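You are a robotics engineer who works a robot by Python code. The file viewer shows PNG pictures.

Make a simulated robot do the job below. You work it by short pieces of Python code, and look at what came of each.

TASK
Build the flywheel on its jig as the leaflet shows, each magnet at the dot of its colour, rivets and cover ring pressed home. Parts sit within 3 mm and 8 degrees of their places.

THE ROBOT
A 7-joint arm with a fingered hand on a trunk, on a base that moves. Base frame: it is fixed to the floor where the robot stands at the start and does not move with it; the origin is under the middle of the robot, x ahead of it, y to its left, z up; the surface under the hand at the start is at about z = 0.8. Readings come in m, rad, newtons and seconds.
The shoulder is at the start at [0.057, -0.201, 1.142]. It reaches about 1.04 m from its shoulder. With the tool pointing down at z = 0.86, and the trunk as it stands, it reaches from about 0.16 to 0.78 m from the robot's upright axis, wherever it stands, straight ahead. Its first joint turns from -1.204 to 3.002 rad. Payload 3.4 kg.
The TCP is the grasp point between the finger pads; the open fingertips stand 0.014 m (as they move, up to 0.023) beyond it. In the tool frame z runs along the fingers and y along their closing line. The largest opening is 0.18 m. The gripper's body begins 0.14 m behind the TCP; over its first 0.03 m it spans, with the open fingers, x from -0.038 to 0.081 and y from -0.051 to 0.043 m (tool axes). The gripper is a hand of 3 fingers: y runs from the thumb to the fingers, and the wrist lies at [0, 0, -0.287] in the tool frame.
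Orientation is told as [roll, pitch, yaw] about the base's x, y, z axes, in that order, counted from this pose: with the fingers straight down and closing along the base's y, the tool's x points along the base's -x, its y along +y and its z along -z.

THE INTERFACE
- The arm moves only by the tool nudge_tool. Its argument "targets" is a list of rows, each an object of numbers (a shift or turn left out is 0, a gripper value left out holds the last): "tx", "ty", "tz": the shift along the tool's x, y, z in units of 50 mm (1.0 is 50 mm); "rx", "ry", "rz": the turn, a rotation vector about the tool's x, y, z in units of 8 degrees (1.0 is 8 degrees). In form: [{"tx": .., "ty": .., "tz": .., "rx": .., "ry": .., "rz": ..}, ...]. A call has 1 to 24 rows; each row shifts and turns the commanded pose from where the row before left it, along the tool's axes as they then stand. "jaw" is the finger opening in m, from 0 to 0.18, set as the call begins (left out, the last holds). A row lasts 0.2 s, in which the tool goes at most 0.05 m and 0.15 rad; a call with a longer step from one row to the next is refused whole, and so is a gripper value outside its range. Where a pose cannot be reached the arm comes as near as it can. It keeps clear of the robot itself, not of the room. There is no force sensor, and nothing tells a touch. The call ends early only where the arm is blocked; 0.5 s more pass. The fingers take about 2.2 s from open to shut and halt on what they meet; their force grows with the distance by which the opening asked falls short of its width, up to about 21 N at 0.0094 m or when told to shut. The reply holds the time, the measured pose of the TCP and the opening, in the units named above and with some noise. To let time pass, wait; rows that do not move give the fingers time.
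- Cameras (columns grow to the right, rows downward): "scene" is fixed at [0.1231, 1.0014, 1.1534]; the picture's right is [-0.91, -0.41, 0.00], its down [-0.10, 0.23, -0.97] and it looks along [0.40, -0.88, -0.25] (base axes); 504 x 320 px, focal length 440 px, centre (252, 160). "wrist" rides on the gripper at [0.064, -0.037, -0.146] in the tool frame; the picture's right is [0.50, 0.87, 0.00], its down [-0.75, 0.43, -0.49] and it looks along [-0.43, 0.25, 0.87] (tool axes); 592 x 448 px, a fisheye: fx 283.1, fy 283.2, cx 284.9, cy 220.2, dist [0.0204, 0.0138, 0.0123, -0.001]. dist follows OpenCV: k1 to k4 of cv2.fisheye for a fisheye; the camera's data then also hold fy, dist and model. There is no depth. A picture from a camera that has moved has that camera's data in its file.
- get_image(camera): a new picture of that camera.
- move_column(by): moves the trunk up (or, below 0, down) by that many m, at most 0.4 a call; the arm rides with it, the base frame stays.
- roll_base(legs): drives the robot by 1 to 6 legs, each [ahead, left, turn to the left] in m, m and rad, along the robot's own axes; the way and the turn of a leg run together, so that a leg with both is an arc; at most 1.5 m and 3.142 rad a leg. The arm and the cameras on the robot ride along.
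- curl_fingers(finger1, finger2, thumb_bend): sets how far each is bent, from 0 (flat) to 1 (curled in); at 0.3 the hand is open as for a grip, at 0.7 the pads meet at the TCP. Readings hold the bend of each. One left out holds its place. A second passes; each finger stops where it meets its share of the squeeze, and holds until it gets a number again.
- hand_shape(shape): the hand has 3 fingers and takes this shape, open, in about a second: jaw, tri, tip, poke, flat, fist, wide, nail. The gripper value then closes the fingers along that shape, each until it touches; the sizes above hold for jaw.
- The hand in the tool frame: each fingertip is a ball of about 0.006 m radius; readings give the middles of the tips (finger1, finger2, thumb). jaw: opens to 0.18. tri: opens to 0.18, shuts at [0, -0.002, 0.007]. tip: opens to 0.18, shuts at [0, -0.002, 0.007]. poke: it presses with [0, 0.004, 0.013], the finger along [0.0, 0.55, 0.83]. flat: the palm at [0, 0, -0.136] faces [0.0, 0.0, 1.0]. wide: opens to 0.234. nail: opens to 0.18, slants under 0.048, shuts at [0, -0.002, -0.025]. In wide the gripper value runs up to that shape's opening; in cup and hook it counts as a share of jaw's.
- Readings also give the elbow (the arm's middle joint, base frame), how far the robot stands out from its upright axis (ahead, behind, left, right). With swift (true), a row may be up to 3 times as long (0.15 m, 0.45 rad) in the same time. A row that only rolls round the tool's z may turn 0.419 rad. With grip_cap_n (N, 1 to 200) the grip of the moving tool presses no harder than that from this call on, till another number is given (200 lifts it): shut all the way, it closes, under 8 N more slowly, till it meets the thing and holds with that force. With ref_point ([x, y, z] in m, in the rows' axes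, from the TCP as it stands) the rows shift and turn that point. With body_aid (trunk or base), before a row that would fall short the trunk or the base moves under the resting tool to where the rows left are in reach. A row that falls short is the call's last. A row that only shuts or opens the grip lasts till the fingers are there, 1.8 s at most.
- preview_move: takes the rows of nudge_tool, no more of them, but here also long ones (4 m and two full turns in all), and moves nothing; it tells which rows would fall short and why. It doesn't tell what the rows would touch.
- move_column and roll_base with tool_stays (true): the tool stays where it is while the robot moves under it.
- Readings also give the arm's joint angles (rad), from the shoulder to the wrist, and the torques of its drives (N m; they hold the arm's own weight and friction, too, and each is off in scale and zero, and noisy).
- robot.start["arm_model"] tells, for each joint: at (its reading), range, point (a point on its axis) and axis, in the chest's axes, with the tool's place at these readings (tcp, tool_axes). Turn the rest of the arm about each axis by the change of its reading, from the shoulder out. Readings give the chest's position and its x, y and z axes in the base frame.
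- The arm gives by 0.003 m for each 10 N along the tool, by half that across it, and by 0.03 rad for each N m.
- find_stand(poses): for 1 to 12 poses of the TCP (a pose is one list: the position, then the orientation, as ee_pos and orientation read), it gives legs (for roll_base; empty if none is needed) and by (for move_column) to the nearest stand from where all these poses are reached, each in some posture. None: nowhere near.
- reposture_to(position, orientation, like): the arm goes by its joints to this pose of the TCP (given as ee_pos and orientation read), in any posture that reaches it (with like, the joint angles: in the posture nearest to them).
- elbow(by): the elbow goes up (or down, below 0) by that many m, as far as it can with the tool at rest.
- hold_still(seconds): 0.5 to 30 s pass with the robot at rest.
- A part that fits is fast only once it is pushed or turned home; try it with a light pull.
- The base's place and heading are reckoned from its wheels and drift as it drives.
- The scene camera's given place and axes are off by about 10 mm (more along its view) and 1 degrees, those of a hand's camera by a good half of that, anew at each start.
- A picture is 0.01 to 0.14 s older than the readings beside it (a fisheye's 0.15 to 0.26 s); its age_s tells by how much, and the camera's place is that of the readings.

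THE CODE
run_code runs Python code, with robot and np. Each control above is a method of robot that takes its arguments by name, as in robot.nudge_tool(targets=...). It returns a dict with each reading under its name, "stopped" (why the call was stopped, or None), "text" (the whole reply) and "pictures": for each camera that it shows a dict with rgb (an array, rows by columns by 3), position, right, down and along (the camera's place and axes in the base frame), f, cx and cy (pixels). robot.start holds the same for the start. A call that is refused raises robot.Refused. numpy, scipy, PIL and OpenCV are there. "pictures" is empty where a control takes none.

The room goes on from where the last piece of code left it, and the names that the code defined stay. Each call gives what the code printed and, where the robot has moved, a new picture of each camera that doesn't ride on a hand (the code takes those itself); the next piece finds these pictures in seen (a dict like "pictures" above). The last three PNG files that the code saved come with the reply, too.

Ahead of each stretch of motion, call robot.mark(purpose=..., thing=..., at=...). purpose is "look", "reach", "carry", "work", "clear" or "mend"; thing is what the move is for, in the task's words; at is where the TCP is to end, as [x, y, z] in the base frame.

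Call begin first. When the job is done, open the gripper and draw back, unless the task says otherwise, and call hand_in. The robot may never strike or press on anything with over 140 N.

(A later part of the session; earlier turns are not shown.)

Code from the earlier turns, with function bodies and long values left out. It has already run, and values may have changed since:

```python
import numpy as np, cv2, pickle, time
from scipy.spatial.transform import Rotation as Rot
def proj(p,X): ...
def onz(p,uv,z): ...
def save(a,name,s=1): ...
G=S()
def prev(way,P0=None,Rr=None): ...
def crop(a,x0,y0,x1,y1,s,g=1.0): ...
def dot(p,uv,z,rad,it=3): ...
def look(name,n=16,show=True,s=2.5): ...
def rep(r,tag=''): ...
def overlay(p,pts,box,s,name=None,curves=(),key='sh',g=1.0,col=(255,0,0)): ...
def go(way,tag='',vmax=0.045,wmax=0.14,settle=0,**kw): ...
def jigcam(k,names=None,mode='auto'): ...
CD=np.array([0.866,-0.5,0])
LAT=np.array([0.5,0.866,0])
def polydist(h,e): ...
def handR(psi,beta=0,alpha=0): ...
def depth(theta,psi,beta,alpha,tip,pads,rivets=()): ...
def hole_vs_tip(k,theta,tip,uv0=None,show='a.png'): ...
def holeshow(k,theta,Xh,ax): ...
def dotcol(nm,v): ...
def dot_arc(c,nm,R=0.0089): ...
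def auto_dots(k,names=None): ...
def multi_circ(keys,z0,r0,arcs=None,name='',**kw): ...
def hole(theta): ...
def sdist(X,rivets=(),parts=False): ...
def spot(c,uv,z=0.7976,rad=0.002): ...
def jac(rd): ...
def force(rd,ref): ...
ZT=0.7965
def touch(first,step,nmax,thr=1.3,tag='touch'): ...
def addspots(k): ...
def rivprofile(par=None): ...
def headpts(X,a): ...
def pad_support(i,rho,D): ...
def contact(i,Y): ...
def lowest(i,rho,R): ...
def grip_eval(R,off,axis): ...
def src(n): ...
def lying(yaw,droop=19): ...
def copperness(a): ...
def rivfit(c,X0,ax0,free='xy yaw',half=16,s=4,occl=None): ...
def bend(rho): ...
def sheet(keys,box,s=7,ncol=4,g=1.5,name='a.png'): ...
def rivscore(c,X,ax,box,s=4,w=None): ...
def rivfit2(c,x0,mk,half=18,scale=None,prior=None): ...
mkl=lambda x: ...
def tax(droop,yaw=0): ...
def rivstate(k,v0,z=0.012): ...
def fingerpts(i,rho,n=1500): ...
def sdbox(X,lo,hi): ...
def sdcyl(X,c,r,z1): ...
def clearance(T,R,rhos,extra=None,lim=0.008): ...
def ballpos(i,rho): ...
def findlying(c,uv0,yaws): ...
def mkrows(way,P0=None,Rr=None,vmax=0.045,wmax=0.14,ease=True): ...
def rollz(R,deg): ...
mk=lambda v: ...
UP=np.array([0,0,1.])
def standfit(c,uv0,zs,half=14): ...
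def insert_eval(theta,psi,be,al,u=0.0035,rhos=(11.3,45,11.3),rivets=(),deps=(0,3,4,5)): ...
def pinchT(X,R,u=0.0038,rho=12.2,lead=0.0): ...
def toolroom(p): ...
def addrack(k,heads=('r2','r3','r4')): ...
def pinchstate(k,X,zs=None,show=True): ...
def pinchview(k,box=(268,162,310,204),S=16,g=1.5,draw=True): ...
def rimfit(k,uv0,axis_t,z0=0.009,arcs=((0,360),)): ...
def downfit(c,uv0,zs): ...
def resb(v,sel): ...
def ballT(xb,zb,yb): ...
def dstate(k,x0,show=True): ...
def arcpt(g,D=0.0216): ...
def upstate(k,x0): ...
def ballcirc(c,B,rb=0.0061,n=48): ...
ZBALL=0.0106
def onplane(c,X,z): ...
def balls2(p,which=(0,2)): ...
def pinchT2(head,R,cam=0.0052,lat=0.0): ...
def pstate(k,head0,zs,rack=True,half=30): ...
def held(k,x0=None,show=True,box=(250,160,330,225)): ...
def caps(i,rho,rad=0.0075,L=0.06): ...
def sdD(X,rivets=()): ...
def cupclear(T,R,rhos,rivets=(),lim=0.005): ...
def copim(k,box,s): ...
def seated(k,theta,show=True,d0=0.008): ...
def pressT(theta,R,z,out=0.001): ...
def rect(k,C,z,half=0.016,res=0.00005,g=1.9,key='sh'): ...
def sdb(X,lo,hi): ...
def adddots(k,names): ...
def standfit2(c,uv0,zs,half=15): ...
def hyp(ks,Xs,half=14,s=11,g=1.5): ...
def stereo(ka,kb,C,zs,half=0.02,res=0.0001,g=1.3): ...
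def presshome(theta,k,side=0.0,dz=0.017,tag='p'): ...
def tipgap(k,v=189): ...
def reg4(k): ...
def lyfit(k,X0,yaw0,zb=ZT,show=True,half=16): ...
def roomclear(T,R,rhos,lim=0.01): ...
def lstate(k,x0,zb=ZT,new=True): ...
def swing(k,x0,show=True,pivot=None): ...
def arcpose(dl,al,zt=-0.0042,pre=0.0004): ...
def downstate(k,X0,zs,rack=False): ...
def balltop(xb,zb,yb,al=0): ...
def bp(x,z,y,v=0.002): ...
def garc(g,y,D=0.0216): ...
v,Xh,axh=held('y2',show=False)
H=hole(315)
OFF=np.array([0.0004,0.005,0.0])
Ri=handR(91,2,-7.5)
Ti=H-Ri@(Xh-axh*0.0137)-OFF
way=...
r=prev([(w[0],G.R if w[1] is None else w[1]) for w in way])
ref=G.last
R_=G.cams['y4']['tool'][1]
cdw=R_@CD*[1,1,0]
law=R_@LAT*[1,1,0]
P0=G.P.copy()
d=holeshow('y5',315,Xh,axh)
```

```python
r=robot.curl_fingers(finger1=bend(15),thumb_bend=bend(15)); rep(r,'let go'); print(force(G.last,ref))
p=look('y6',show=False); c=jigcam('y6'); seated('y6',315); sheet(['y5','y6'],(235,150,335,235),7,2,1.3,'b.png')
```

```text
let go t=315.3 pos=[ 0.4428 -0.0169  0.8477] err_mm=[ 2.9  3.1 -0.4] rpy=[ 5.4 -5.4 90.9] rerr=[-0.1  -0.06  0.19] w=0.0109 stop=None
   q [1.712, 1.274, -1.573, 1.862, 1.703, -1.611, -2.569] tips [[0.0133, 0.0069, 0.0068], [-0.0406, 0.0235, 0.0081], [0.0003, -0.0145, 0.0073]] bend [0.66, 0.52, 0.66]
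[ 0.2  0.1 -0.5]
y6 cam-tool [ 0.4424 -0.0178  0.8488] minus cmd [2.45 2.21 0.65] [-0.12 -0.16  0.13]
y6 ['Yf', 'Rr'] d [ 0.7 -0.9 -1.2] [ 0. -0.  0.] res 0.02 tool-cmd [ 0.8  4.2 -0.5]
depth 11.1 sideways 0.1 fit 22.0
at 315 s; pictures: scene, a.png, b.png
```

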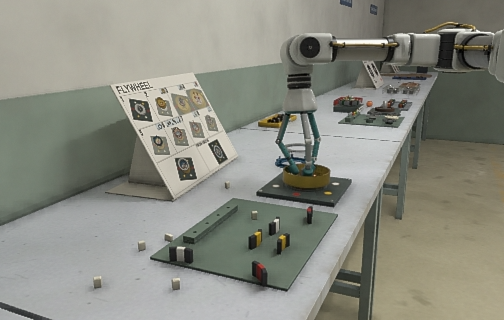

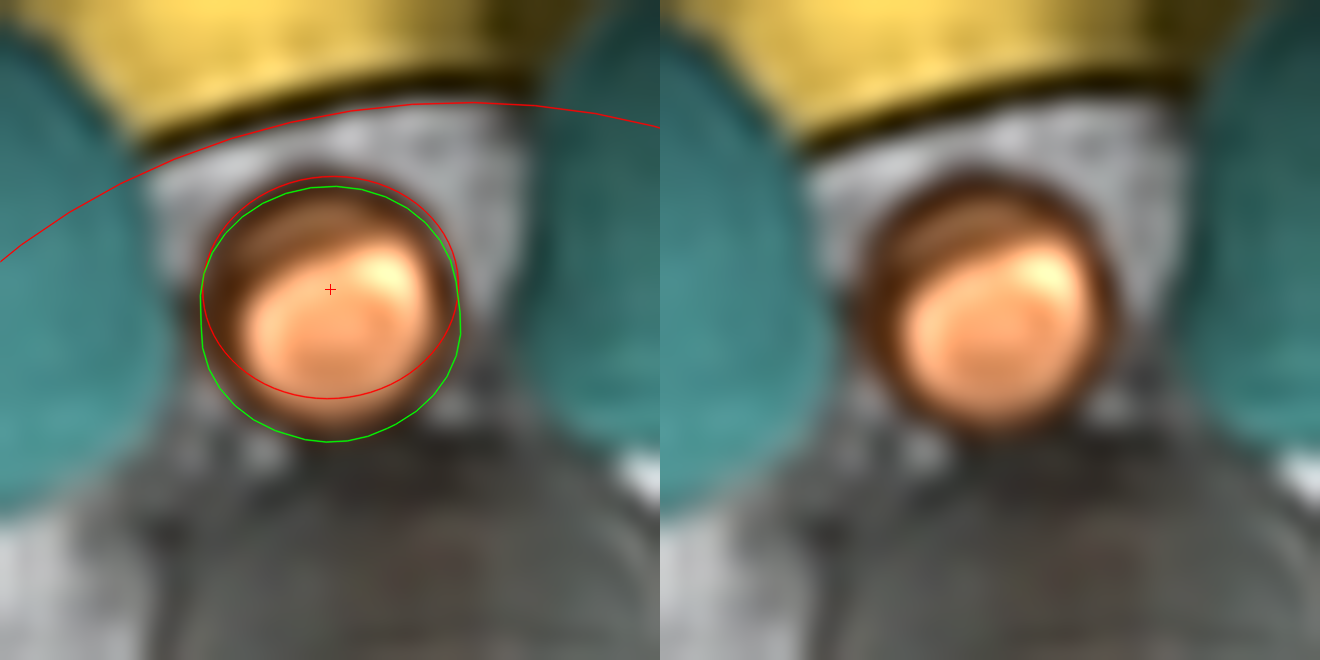

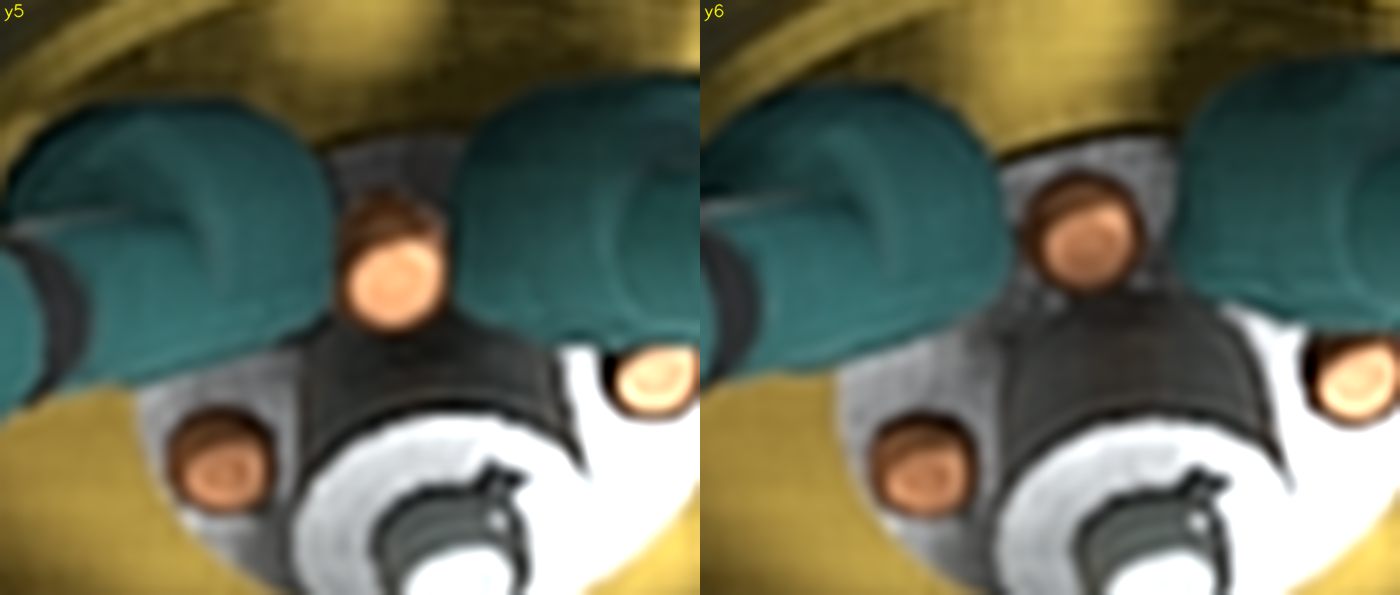

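```python
Tq=presshome(315,'y6',0.0,tag='yp')
```

```text
[{'floor': 3.0, 'wall': 2.0, 'flange': -0.9, 'boss': 1.2}, {'flange': 3.0}, {'floor': 2.2, 'wall': 1.4, 'flange': -1.7, 'boss': 4.9}]
up t=315.9 pos=[ 0.4446 -0.0202  0.852 ] err_mm=[ 3.7  1.4 -0.2] rpy=[ 5.3 -2.4 86.9] rerr=[-0.18 -0.25  0.03] w=0.011 stop=None
   q [1.719, 1.267, -1.574, 1.885, 1.667, -1.632, -2.468] tips [[0.0133, 0.0069, 0.0068], [-0.0406, 0.0235, 0.0081], [0.0003, -0.0145, 0.0073]] bend [0.66, 0.52, 0.66]
tips together t=316.8 pos=[ 0.4446 -0.0199  0.852 ] err_mm=[ 3.7  1.7 -0.2] rpy=[ 5.3 -2.5 86.8] rerr=[-0.12 -0.2  -0.08] w=0.0 stop=None
   q [1.719, 1.267, -1.574, 1.885, 1.667, -1.632, -2.468] tips [[0.0056, 0.003, 0.007], [-0.0406, 0.0235, 0.0081], [0.0002, -0.0067, 0.0061]] bend [0.7, 0.52, 0.7]
yp0 cam-tool [ 0.4435 -0.0186  0.8511] minus cmd [ 2.67  2.95 -1.05] [-0.15 -0.29  0.07]
yp0 ['Yf', 'Rr'] d [ 0.4 -1.7  0.1] [-0.01  0.   -0.02] res 0.03 tool-cmd [ 0.7  4.1 -0.9]
tips over the hole [ 0.7 -0.8 12.2]
press t=318.3 pos=[ 0.4452 -0.0207  0.8459] err_mm=[ 4.3  0.9 10.7] rpy=[ 5.  -2.  86.9] rerr=[-0.6  -0.46 -0.03] w=0.0 stop=None
   q [1.735, 1.26, -1.618, 1.874, 1.656, -1.604, -2.473] tips [[0.0051, 0.0047, 0.0054], [-0.0406, 0.0235, 0.0081], [-0.0007, -0.0059, 0.0062]] bend [0.7, 0.52, 0.71]
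F [-1.2 -4.6 21.2]
yp1 cam-tool [ 0.4445 -0.021   0.8457] minus cmd [ 3.62  0.64 10.51] [-0.58 -0.54  0.02]
yp1 ['Yf', 'Rr'] d [ 0.2 -0.5  0.5] [-0.01  0.   -0.02] res 0.02 tool-cmd [ 1.5  3.  11. ]
tips over the hole [ 1.6 -1.9  7.1]
at 318 s; pictures: scene, a.png
```

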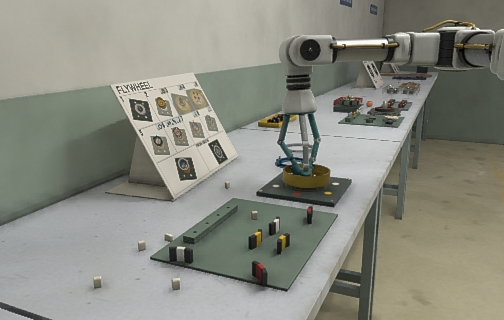

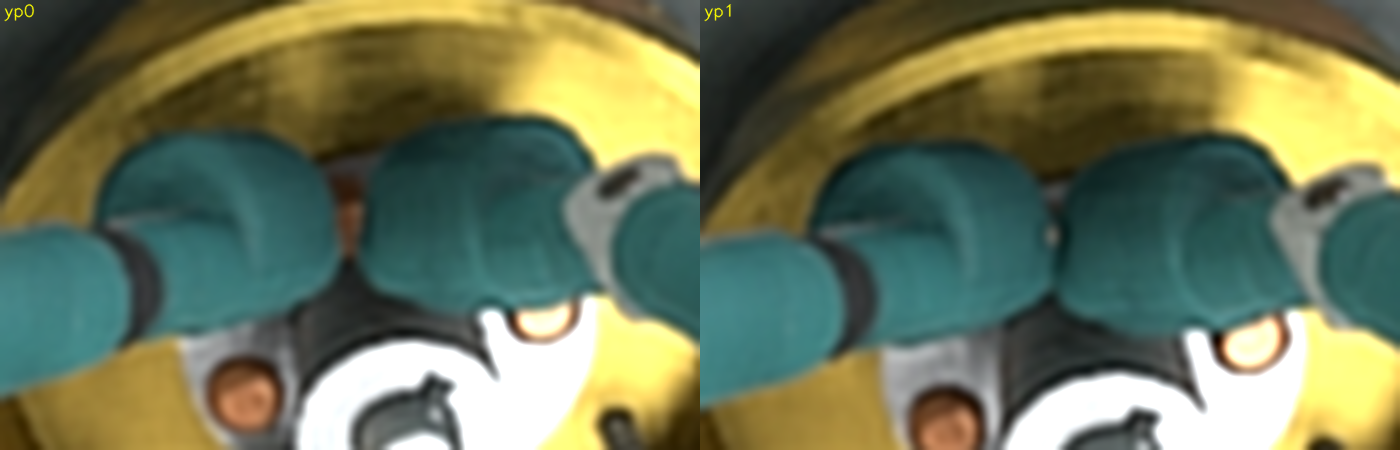

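```python
RC=np.array([0.52,-0.208,0.805]); ks=[]
for k,c in G.cams.items():
    uv=proj(c,RC)
    if 20<uv[0]<572 and 20<uv[1]<428 and np.linalg.norm(c['position']-RC)<0.34 and (RC-c['position'])@c['along']>0: ks.append((round(np.linalg.norm(c['position']-RC),3),k,np.round(c['position'],2).tolist(),np.round(uv).tolist()))
print(sorted(ks))
def vcrop(k,C,half,size=700,g=1.8,key='sh',cam=None):
    """a pinhole view from the camera's place, looking at C, z up"""
    c=cam or G.cams[k]; d=C-c['position']; D=np.linalg.norm(d); d/=D; r=np.cross(d,UP); r/=np.linalg.norm(r); dn=np.cross(d,r); t=(np.arange(size)-(size-1)/2)/size*2*half
    A,B_=np.meshgrid(t,t); X=C+A[...,None]*r+B_[...,None]*dn; uv=proj(c,X.reshape(-1,3)).reshape(size,size,2).astype(np.float32)
    im=np.ascontiguousarray((cv2.remap(c[key].astype(np.float32),uv[...,0],uv[...,1],cv2.INTER_LANCZOS4)*g).clip(0,255).astype(np.uint8))
    def f(Y):
        Y=np.atleast_2d(Y)-c['position']; s=D/(Y@d); return np.c_[(Y@r)*s,(Y@dn)*s]/(2*half)*size+(size-1)/2
    def inv(px): return C+r*(px[0]-(size-1)/2)/size*2*half+dn*(px[1]-(size-1)/2)/size*2*half
    cv2.putText(im,str(k),(4,16),cv2.FONT_HERSHEY_SIMPLEX,0.55,(255,255,0),1,cv2.LINE_AA)
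    return im,f,inv
ims=[vcrop(k,RC,0.066)[0] for k in('w1','x0','u5','v5')]
save(np.vstack([np.hstack(ims[:2]),np.hstack(ims[2:])]),'a.png')
```

```text
[(np.float64(0.213), 'x4', [0.48, -0.08, 0.97], [97.0, 150.0]), (np.float64(0.217), 'x0', [0.41, -0.08, 0.94], [102.0, 166.0]), (np.float64(0.222), 'x1', [0.41, -0.08, 0.95], [111.0, 169.0]), (np.float64(0.225), 'x2', [0.42, -0.08, 0.96], [113.0, 174.0]), (np.float64(0.225), 'x3', [0.42, -0.08, 0.96], [113.0, 174.0]), (np.float64(0.289), 'v6', [0.34, -0.07, 0.99], [37.0, 165.0]), (np.float64(0.289), 'v7', [0.34, -0.07, 0.99], [37.0, 164.0]), (np.float64(0.294), 'v5', [0.34, -0.07, 0.99], [41.0, 159.0]), (np.float64(0.294), 'vp1', [0.34, -0.07, 0.99], [45.0, 198.0]), (np.float64(0.298), 'vp0', [0.34, -0.07, 1.0], [49.0, 195.0]), (np.float64(0.302), 'W5', [0.27, -0.2, 0.97], [351.0, 342.0]), (np.float64(0.304), 'v4', [0.34, -0.07, 1.0], [53.0, 169.0]), (np.float64(0.327), 'W9', [0.35, -0.0, 1.0], [96.0, 272.0]), (np.float64(0.328), 'up1', [0.51, 0.06, 0.99], [511.0, 203.0]), (np.float64(0.329), 'u8', [0.52, 0.07, 0.99], [510.0, 210.0]), (np.float64(0.33), 'u7', [0.52, 0.07, 0.99], [510.0, 210.0]), (np.float64(0.33), 'up0', [0.51, 0.06, 0.99], [511.0, 199.0]), (np.float64(0.331), 'u6', [0.52, 0.07, 0.99], [509.0, 207.0]), (np.float64(0.334), 'u5', [0.51, 0.07, 0.99], [507.0, 204.0]), (np.float64(0.335), 'W8', [0.35, -0.0, 1.01], [101.0, 263.0]), (np.float64(0.337), 'u4', [0.52, 0.07, 1.0], [502.0, 199.0])]
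at 318 s; pictures: a.png
```

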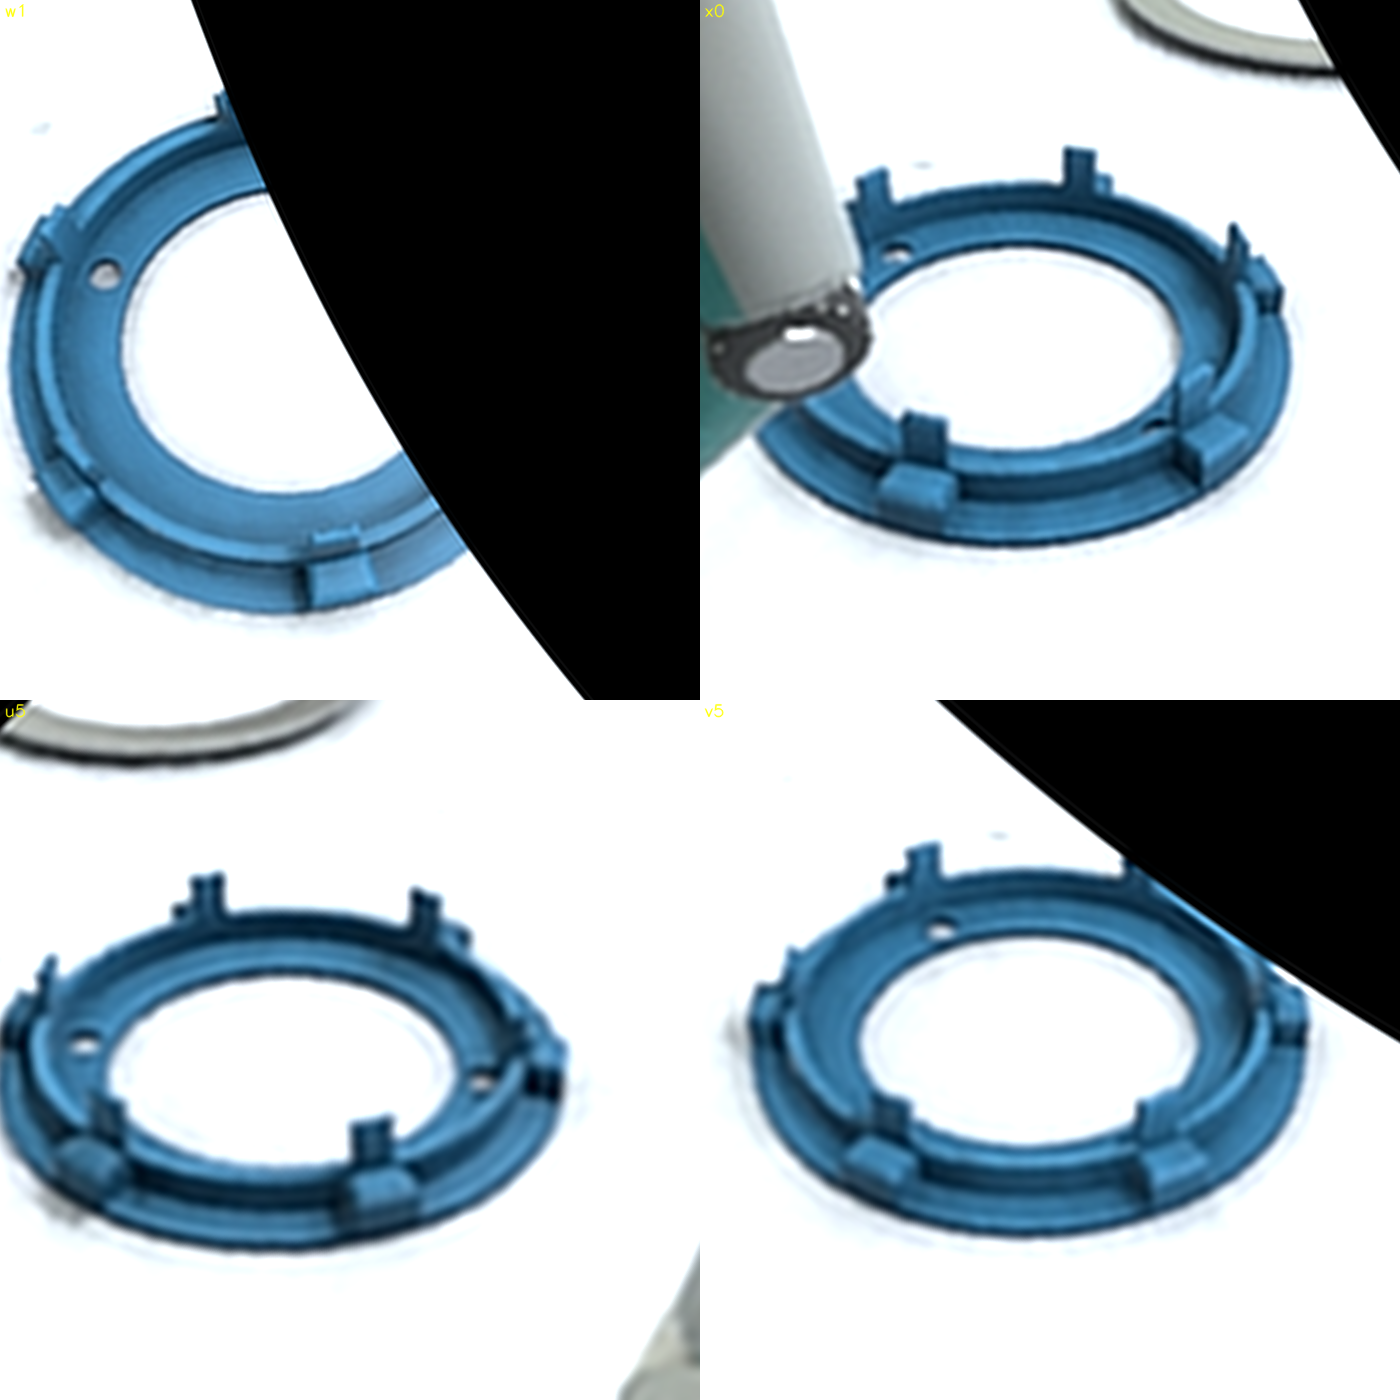

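```python
def sector(r0,r1,a0,a1,z0,z1,n=2):
    a=np.linspace(a0,a1,n); return np.array([[r*np.cos(t),r*np.sin(t),z] for r in(r0,r1) for t in a for z in(z0,z1)])
def boxat(r0,r1,w,ang,z0,z1):
    u=np.array([np.cos(ang),np.sin(ang),0]); t=np.array([-u[1],u[0],0]); return np.array([u*r+t*s*w/2+[0,0,z] for r in(r0,r1) for s in(-1,1) for z in(z0,z1)])
RP=dict(ri=35.0,ro=54.6,hb=2.5,w0=44.5,w1=46.5,hw=8.0,bw=11.0,hk=8.5,tw=7.0,ht=19.0,rh=39.8)
def ringparts(q):
    A=np.radians(np.arange(0,361,7.5)); P=[]
    for a0,a1 in zip(A[:-1],A[1:]): P+= [sector(q['ri'],q['ro'],a0,a1,0,q['hb']),sector(q['w0'],q['w1'],a0,a1,0,q['hw'])]
    for a in np.radians(np.arange(0,360,60)): P+=[boxat(q['w1'],q['ro']-0.3,q['bw'],a,0,q['hk']),boxat(q['w0'],q['w1'],q['tw'],a,0,q['ht'])]
    return [x*1e-3 for x in P]
def ringlines(q):
    t=np.linspace(0,2*np.pi,97); C=lambda r,z,cx=0:np.c_[cx+r*np.cos(t),r*np.sin(t),0*t+z]
    L=[C(q['ri'],q['hb']),C(q['ro'],q['hb']),C(q['w0'],q['hw']),C(q['w1'],q['hw']),C(3,q['hb'],q['rh']),C(3,q['hb'],-q['rh'])]
    for a in np.radians(np.arange(0,360,60)):
        for b in(boxat(q['w1'],q['ro']-0.3,q['bw'],a,q['hb'],q['hk']),boxat(q['w0'],q['w1'],q['tw'],a,q['hw'],q['ht'])): L+=[b[[1,3,7,5,1]]]
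    return [x*1e-3 for x in L]
def silh(c,parts,box,s=4):
    m=np.zeros(((box[3]-box[1])*s,(box[2]-box[0])*s),np.uint8); n=np.cumsum([0]+[len(x) for x in parts]); uv=((proj(c,np.vstack(parts))-box[:2]+.5)*s-.5).astype(np.float32)
    for i in range(len(parts)): cv2.fillConvexPoly(m,np.round(cv2.convexHull(uv[n[i]:n[i+1]])[:,0]*16).astype(np.int32),255,cv2.LINE_8,4)
    return cv2.resize(cv2.GaussianBlur(m.astype(np.float32)/255,(0,0),0.7*s),(box[2]-box[0],box[3]-box[1]),interpolation=cv2.INTER_AREA)
def place(parts,x,y,z,yaw): 
    Rz=Rot.from_euler('z',yaw,degrees=True).as_matrix(); return [X@Rz.T+[x,y,z] for X in parts]
c=G.cams['u5']; im,f,inv=vcrop('u5',RC,0.066)
def pick(c,inv,px,z): d=inv(px)-c['position']; return c['position']+d*(z-c['position'][2])/d[2]
ha,hb_=pick(c,inv,(85,343),ZT+0.0015),pick(c,inv,(481,382),ZT+0.0015); print(ha,hb_,(ha+hb_)/2,np.linalg.norm(ha-hb_),np.degrees(np.arctan2(*(ha-hb_)[1::-1])))
rp=np.r_[((ha+hb_)/2)[:2],ZT,np.degrees(np.arctan2(*(ha-hb_)[1::-1]))]
def showring(ks,rp,q,half=0.066,g=1.8):
    ims=[]
    for k in ks:
        im,f,inv=vcrop(k,np.r_[rp[:2],rp[2]+0.008],half,g=g)
        for L in place(ringlines(q),*rp): cv2.polylines(im,[np.round(f(L)*16).astype(np.int32)],False,(255,0,0),1,cv2.LINE_AA,4)
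        ims.append(im)
    save(np.vstack([np.hstack(ims[i:i+2]) for i in range(0,len(ims),2)]),'a.png')
showring(('w1','x0','u5','v5'),rp,RP)
```

```text
[ 0.57226117 -0.21942022  0.798     ] [ 0.49494433 -0.20779624  0.798     ] [ 0.53360275 -0.21360823  0.798     ] 0.0781857483156935 -8.549936595092461
at 318 s; pictures: a.png
```

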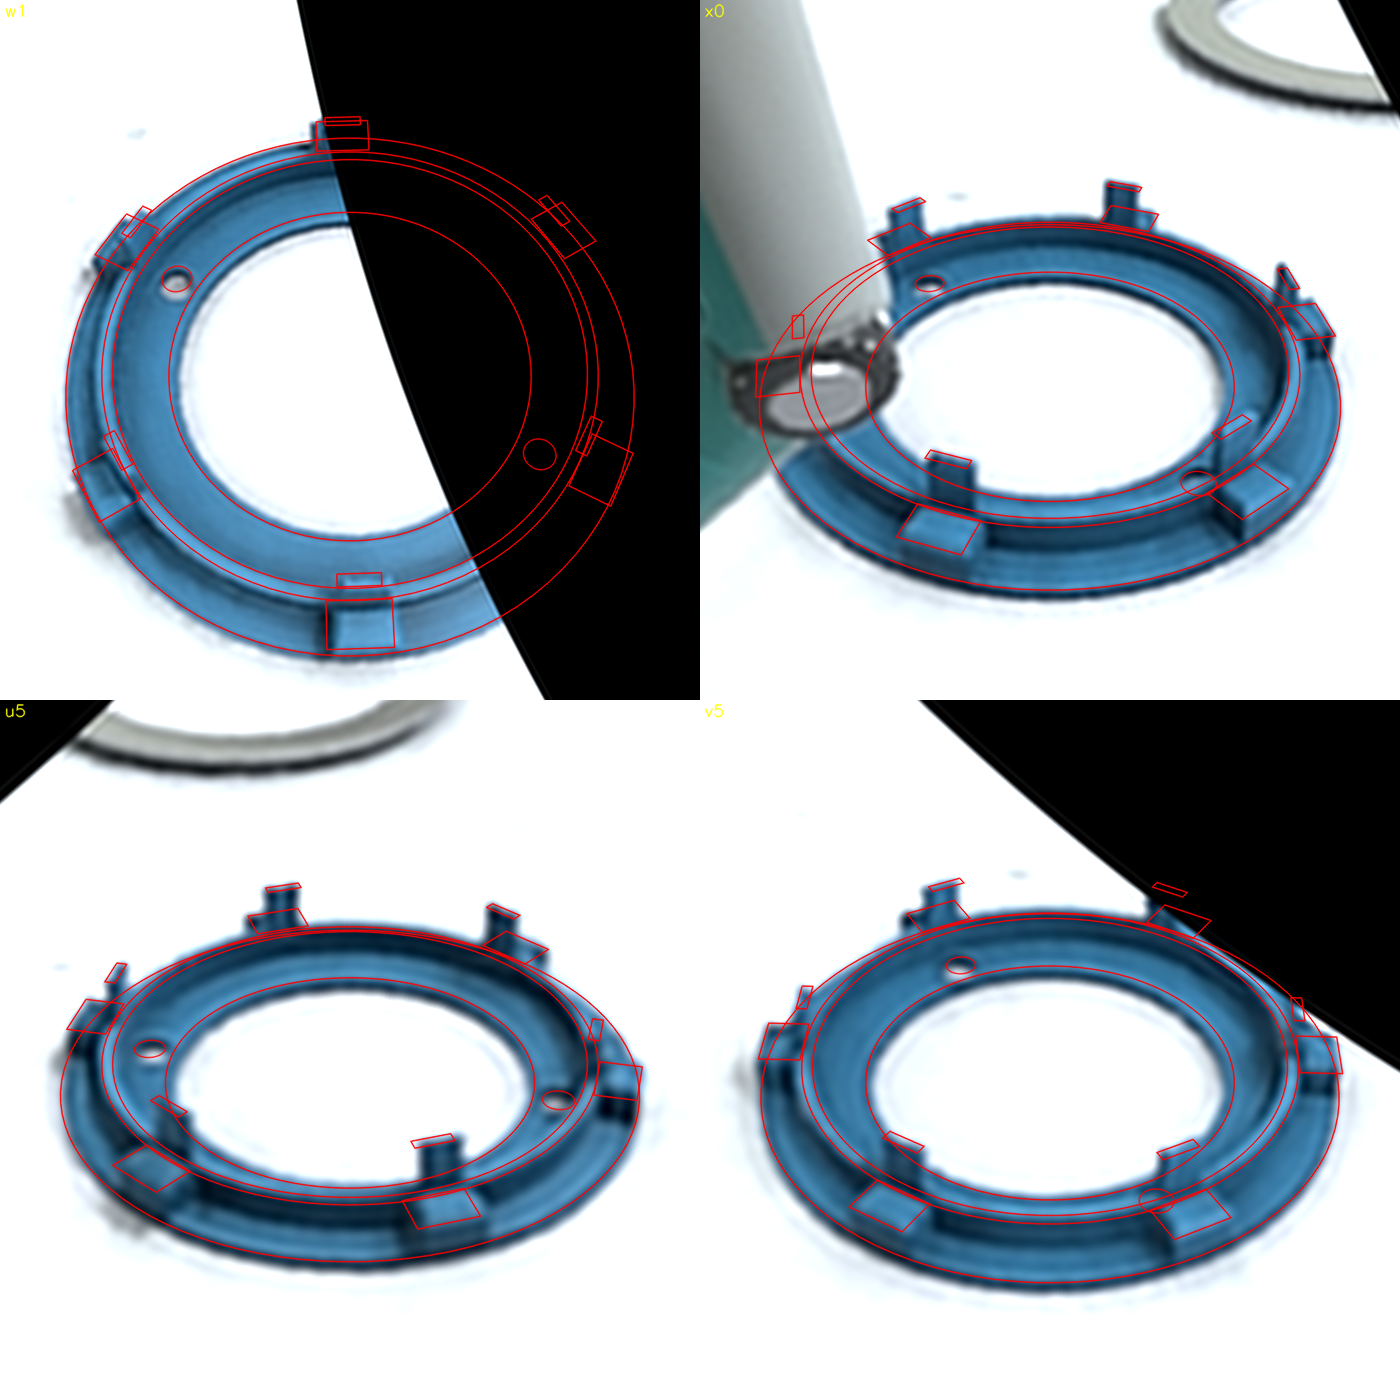

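```python
def bluemask(k,rp,q):
    c=G.cams[k]; uv=proj(c,np.vstack(place(ringparts(q),*rp))); box=np.r_[np.maximum(np.floor(uv.min(0))-5,0),np.minimum(np.ceil(uv.max(0))+5,[592,448])].astype(int)
    a=c['fl'][box[1]:box[3],box[0]:box[2]]; Rr=a[...,0]; bgR=np.percentile(Rr,85); t=np.clip((bgR-Rr)/(bgR-28),0,1)
    blue=(a[...,2]-a[...,0])/(a[...,2]+a[...,0]+8); teal=(a[...,1]>a[...,2]*0.95)&(a[...,1]>a[...,0]*1.25); dark=(blue<0.12)&(Rr<bgR*0.72)
    core=cv2.dilate((blue>0.25).astype(np.uint8),np.ones((3,3),np.uint8))>0
    bad=cv2.dilate(((teal|dark)&~core).astype(np.uint8),np.ones((5,5),np.uint8))
    return box,t,1-bad
ks=('w1','x0','x4','u5','v5'); D={k:bluemask(k,rp,RP) for k in ks}
names=['ri','ro','hb','w0','hw','tw','ht','hk','bw']
def unpack(x):
    q=dict(RP); q.update(dict(zip(names,x[4:4+len(names)]))); q['w1']=q['w0']+2.0; return np.r_[x[0]*1e-3,x[1]*1e-3,x[2]*1e-3,x[3]],q,x[4+len(names):].reshape(-1,2)
def res(x):
    r_,q,dd=unpack(x); P=ringparts(q); out=[]
    for k,d in zip(ks,dd):
        box,t,w=D[k]; out.append(((silh(G.cams[k],place(P,r_[0]+d[0]*1e-3,r_[1]+d[1]*1e-3,r_[2],r_[3]),box)-t)*w).ravel())
    return np.r_[np.concatenate(out),dd.ravel()*1.0,(x[2]-ZT*1e3)*2]
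x0=np.r_[rp[:3]*1e3,rp[3],[RP[n] for n in names],np.zeros(2*len(ks))]
def lm(res,x0,h=0.25,it=8,lam=1e-2):
    x=x0.copy(); r=res(x)
    for i in range(it):
        J=np.stack([(res(x+h*e)-res(x-h*e))/(2*h) for e in np.eye(len(x))],1); dx=np.linalg.solve(J.T@J+lam*np.eye(len(x)),-J.T@r); dx=np.clip(dx,-1.5,1.5); r2=res(x+dx)
        if r2@r2<r@r: x+=dx; r=r2
        else: lam*=20
    return x,r@r
x,fv=lm(res,x0,it=6); rp,RQ,dd=unpack(x); print(np.round(rp,4),{k:round(float(v),1) for k,v in RQ.items()},np.round(dd,1).tolist(),fv)
showring(('w1','x0','u5','x4'),rp,RQ)
```

```text
[ 0.5339 -0.2129  0.7966 -8.1341] {'ri': 33.1, 'ro': 55.8, 'hb': 1.5, 'w0': 44.7, 'w1': 46.7, 'hw': 9.4, 'bw': 10.1, 'hk': 8.2, 'tw': 7.5, 'ht': 19.0, 'rh': 39.8} [[-0.7, 0.0], [0.3, -0.3], [0.4, 0.5], [0.1, -0.1], [-0.1, -0.0]] 765.8930931039642
at 318 s; pictures: a.png
```

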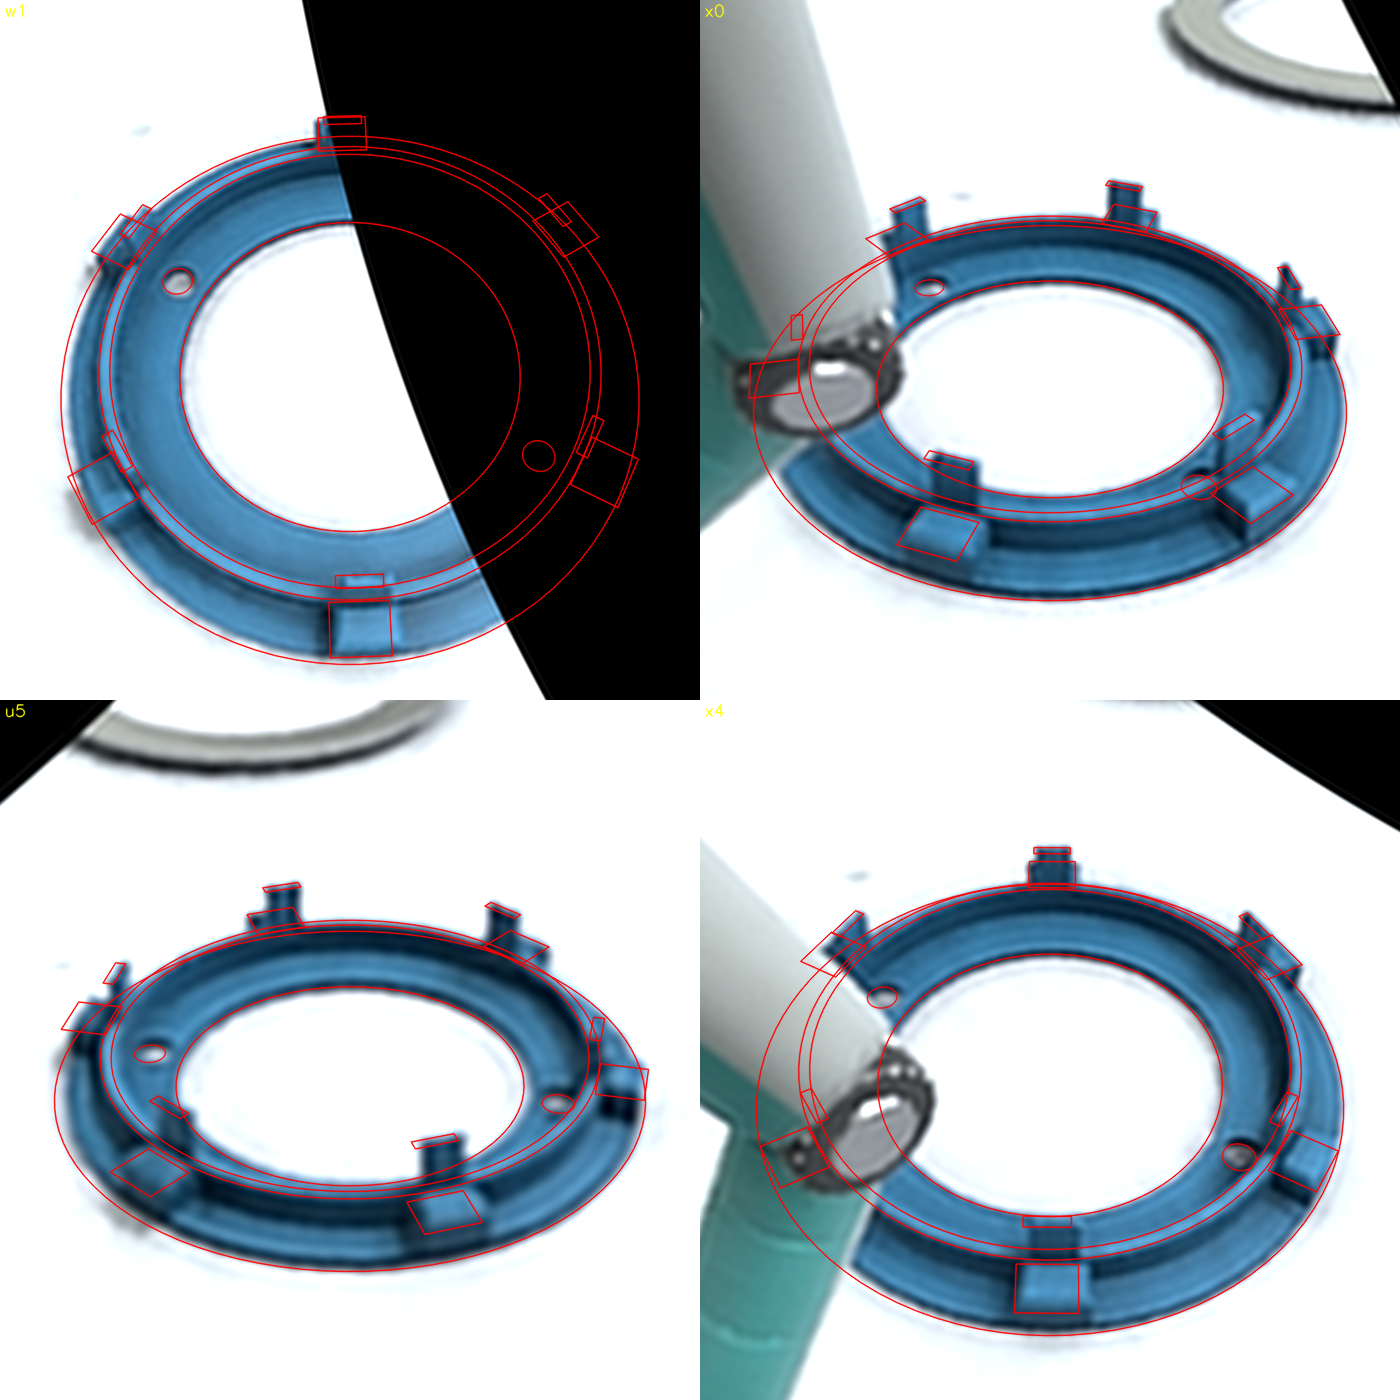

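```python
RQ.update(ri=34.0,ro=54.5,hb=2.5,w0=44.2,w1=46.3,hw=8.5,bw=11.0,hk=8.5,tw=7.0,ht=19.0,rh=39.7); rp=np.array([0.5338,-0.2130,ZT,-7.5])
Rg=handR(22.5); OFFr=np.array([0.001,0.004,-0.0003]); Tg=np.r_[rp[:2],ZT+0.0163]-Rg@(CD*(-0.0015)+[0,0,ZBALL])-OFFr
way=[(Tq+[0.02,-0.04,0.056],handR(72,0,-1)),(Tg+[-0.008,0.018,0.050],handR(27)),(Tg+[0,0,0.022],Rg,0.018)]
robot.mark(purpose='clear',thing='rivet',at=(Tq+[0,0,0.04]).tolist())
go([(Tq+[0,0,0.002],None,0.012),(Tq+[0,0,0.040],handR(87,1,-2),0.025)],'off')
r=prev([w[:2] for w in way]+[(Tg,Rg)])
if 'every row is in reach' in r['text']:
    robot.mark(purpose='reach',thing='blue ring',at=Tg.tolist())
    go(way,'to ring',jaw=0.108,settle=3)
    p=look('z0'); c=jigcam('z0')
```

```text
off t=319.6 pos=[ 0.4456 -0.0186  0.8918] err_mm=[ 4.7  3.  -0.4] rpy=[ 1.8 -1.1 87. ] rerr=[-0.14 -0.03  0.05] w=0.0 stop=None
   q [1.787, 1.297, -1.557, 1.95, 1.662, -1.669, -2.431] tips [[0.0047, 0.0025, 0.0083], [-0.0406, 0.0235, 0.0081], [0.0005, -0.0072, 0.008]] bend [0.7, 0.52, 0.7]
every row is in reach
fingertips at the last pose, as now bent (base frame): [[0.53, -0.215, 0.817], [0.564, -0.178, 0.817], [0.539, -0.222, 0.817]]
to ring t=322.7 pos=[ 0.5371 -0.2166  0.846 ] err_mm=[5.2 1.6 0.3] rpy=[-0.2 -0.1 22.9] rerr=[-0.19 -0.14  0.36] w=0.1089 stop=None
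   q [1.696, 1.112, -1.588, 1.157, 1.567, -1.555, -1.923] tips [[0.0521, 0.03, 0.0078], [-0.0521, 0.0306, 0.008], [-0.0002, -0.0606, 0.0085]] bend [0.46, 0.46, 0.46]
z0 cam-tool [ 0.5367 -0.215   0.8452] minus cmd [ 4.76  3.19 -0.51] [-0.23 -0.15  0.39]
z0 ['L7', 'L10', 'Yf', 'Wn'] d [-0.8 -1.1 -0.3] [ 0.02  0.09 -0.  ] res 0.19 tool-cmd [ 1.7  4.9 -0.8]
at 323 s; pictures: scene, z0.png
```

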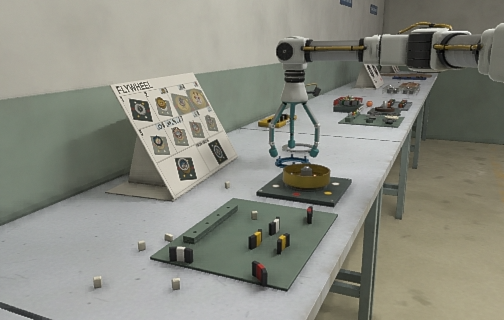

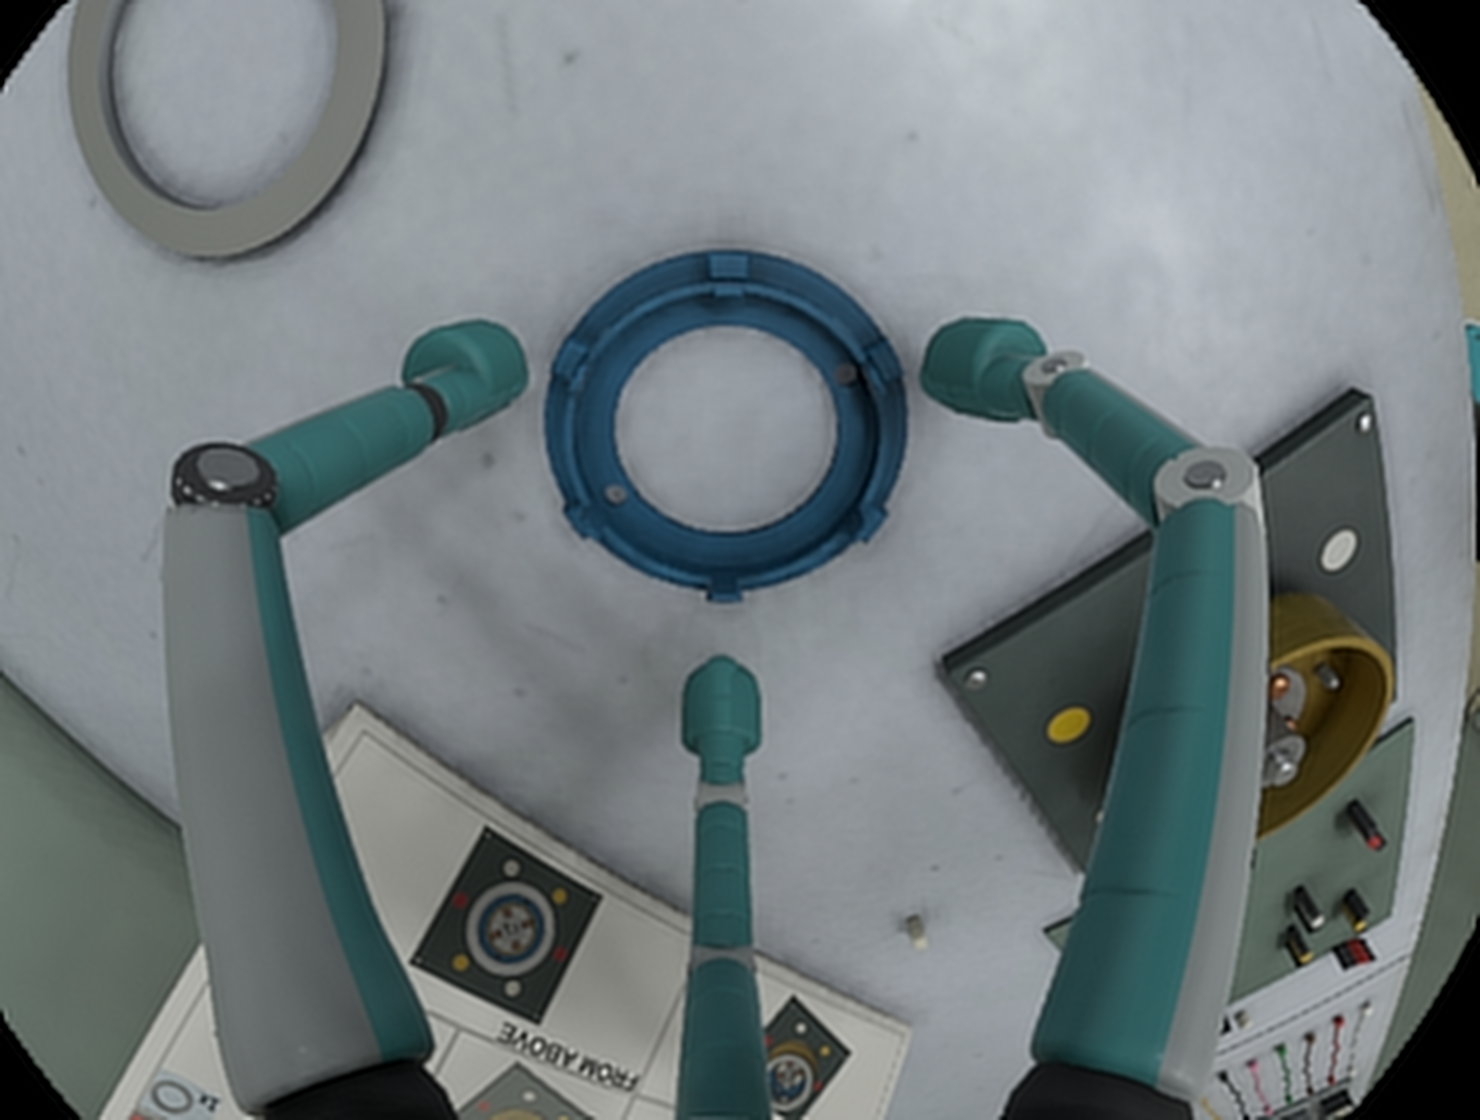

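```python
def ringfit(c,rp0,q,free=(0,1,3),tilt=False,R0_=None):
    P=ringparts(q); uv=proj(c,np.vstack(place(P,*rp0))); box=np.r_[np.maximum(np.floor(uv.min(0))-6,0),np.minimum(np.ceil(uv.max(0))+6,[592,448])].astype(int)
    a=c['fl'][box[1]:box[3],box[0]:box[2]]; Rr=a[...,0]; bgR=np.percentile(Rr,80); t=np.clip((bgR*0.88-Rr)/(bgR*0.88-30),0,1)
    teal=(a[...,1]>a[...,2]*0.93)&(a[...,1]>a[...,0]*1.3); w=1-cv2.dilate(teal.astype(np.uint8),np.ones((5,5),np.uint8))
    sc=np.array([1e-3,1e-3,1e-3,1])
    def mk(x): r_=np.array(rp0,float); r_[list(free)]+=x[:len(free)]*sc[list(free)]; return r_
    def res(x):
        qq=dict(q); qq['ro']+=x[-2]; qq['ri']+=x[-1]; return ((silh(c,place(ringparts(qq),*mk(x)),box)-t)*w).ravel()
    x,fv=lm(res,np.zeros(len(free)+2),it=6); print('ring',np.round(mk(x),4),'d ro, ri',np.round(x[-2:],2),'fit',round(fv,1)); return mk(x)
rp=ringfit(c,rp,RQ)
for s in(1,-1):
    Hh=place([np.array([[s*0.0397,0,0.0012]])],*rp)[0][0]; uv,rr=dot(c,proj(c,Hh),Hh[2],0.0025); X=onz(c,uv,Hh[2]); print(np.round(X,4),round(rr*1e3,2),round(np.degrees(np.arctan2(*(s*(X-rp[:3]))[1::-1])),2),round(np.hypot(*(X-rp[:3])[:2])*1e3,1))
save(overlay(c,[],(205,90,375,250),8,curves=place(ringlines(RQ),*rp),g=1.9),'a.png'); save(crop(c['sh'],205,90,375,250,8,1.9),'b.png')
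```

```text
ring [ 0.5333 -0.2124  0.7965 -7.7227] d ro, ri [ 0.04 -0.47] fit 114.9
[ 0.5719 -0.2177  0.7977] 2.81 -7.85 39.0
[ 0.4949 -0.2076  0.7977] 2.72 -7.18 38.7
at 323 s; pictures: a.png, b.png
```

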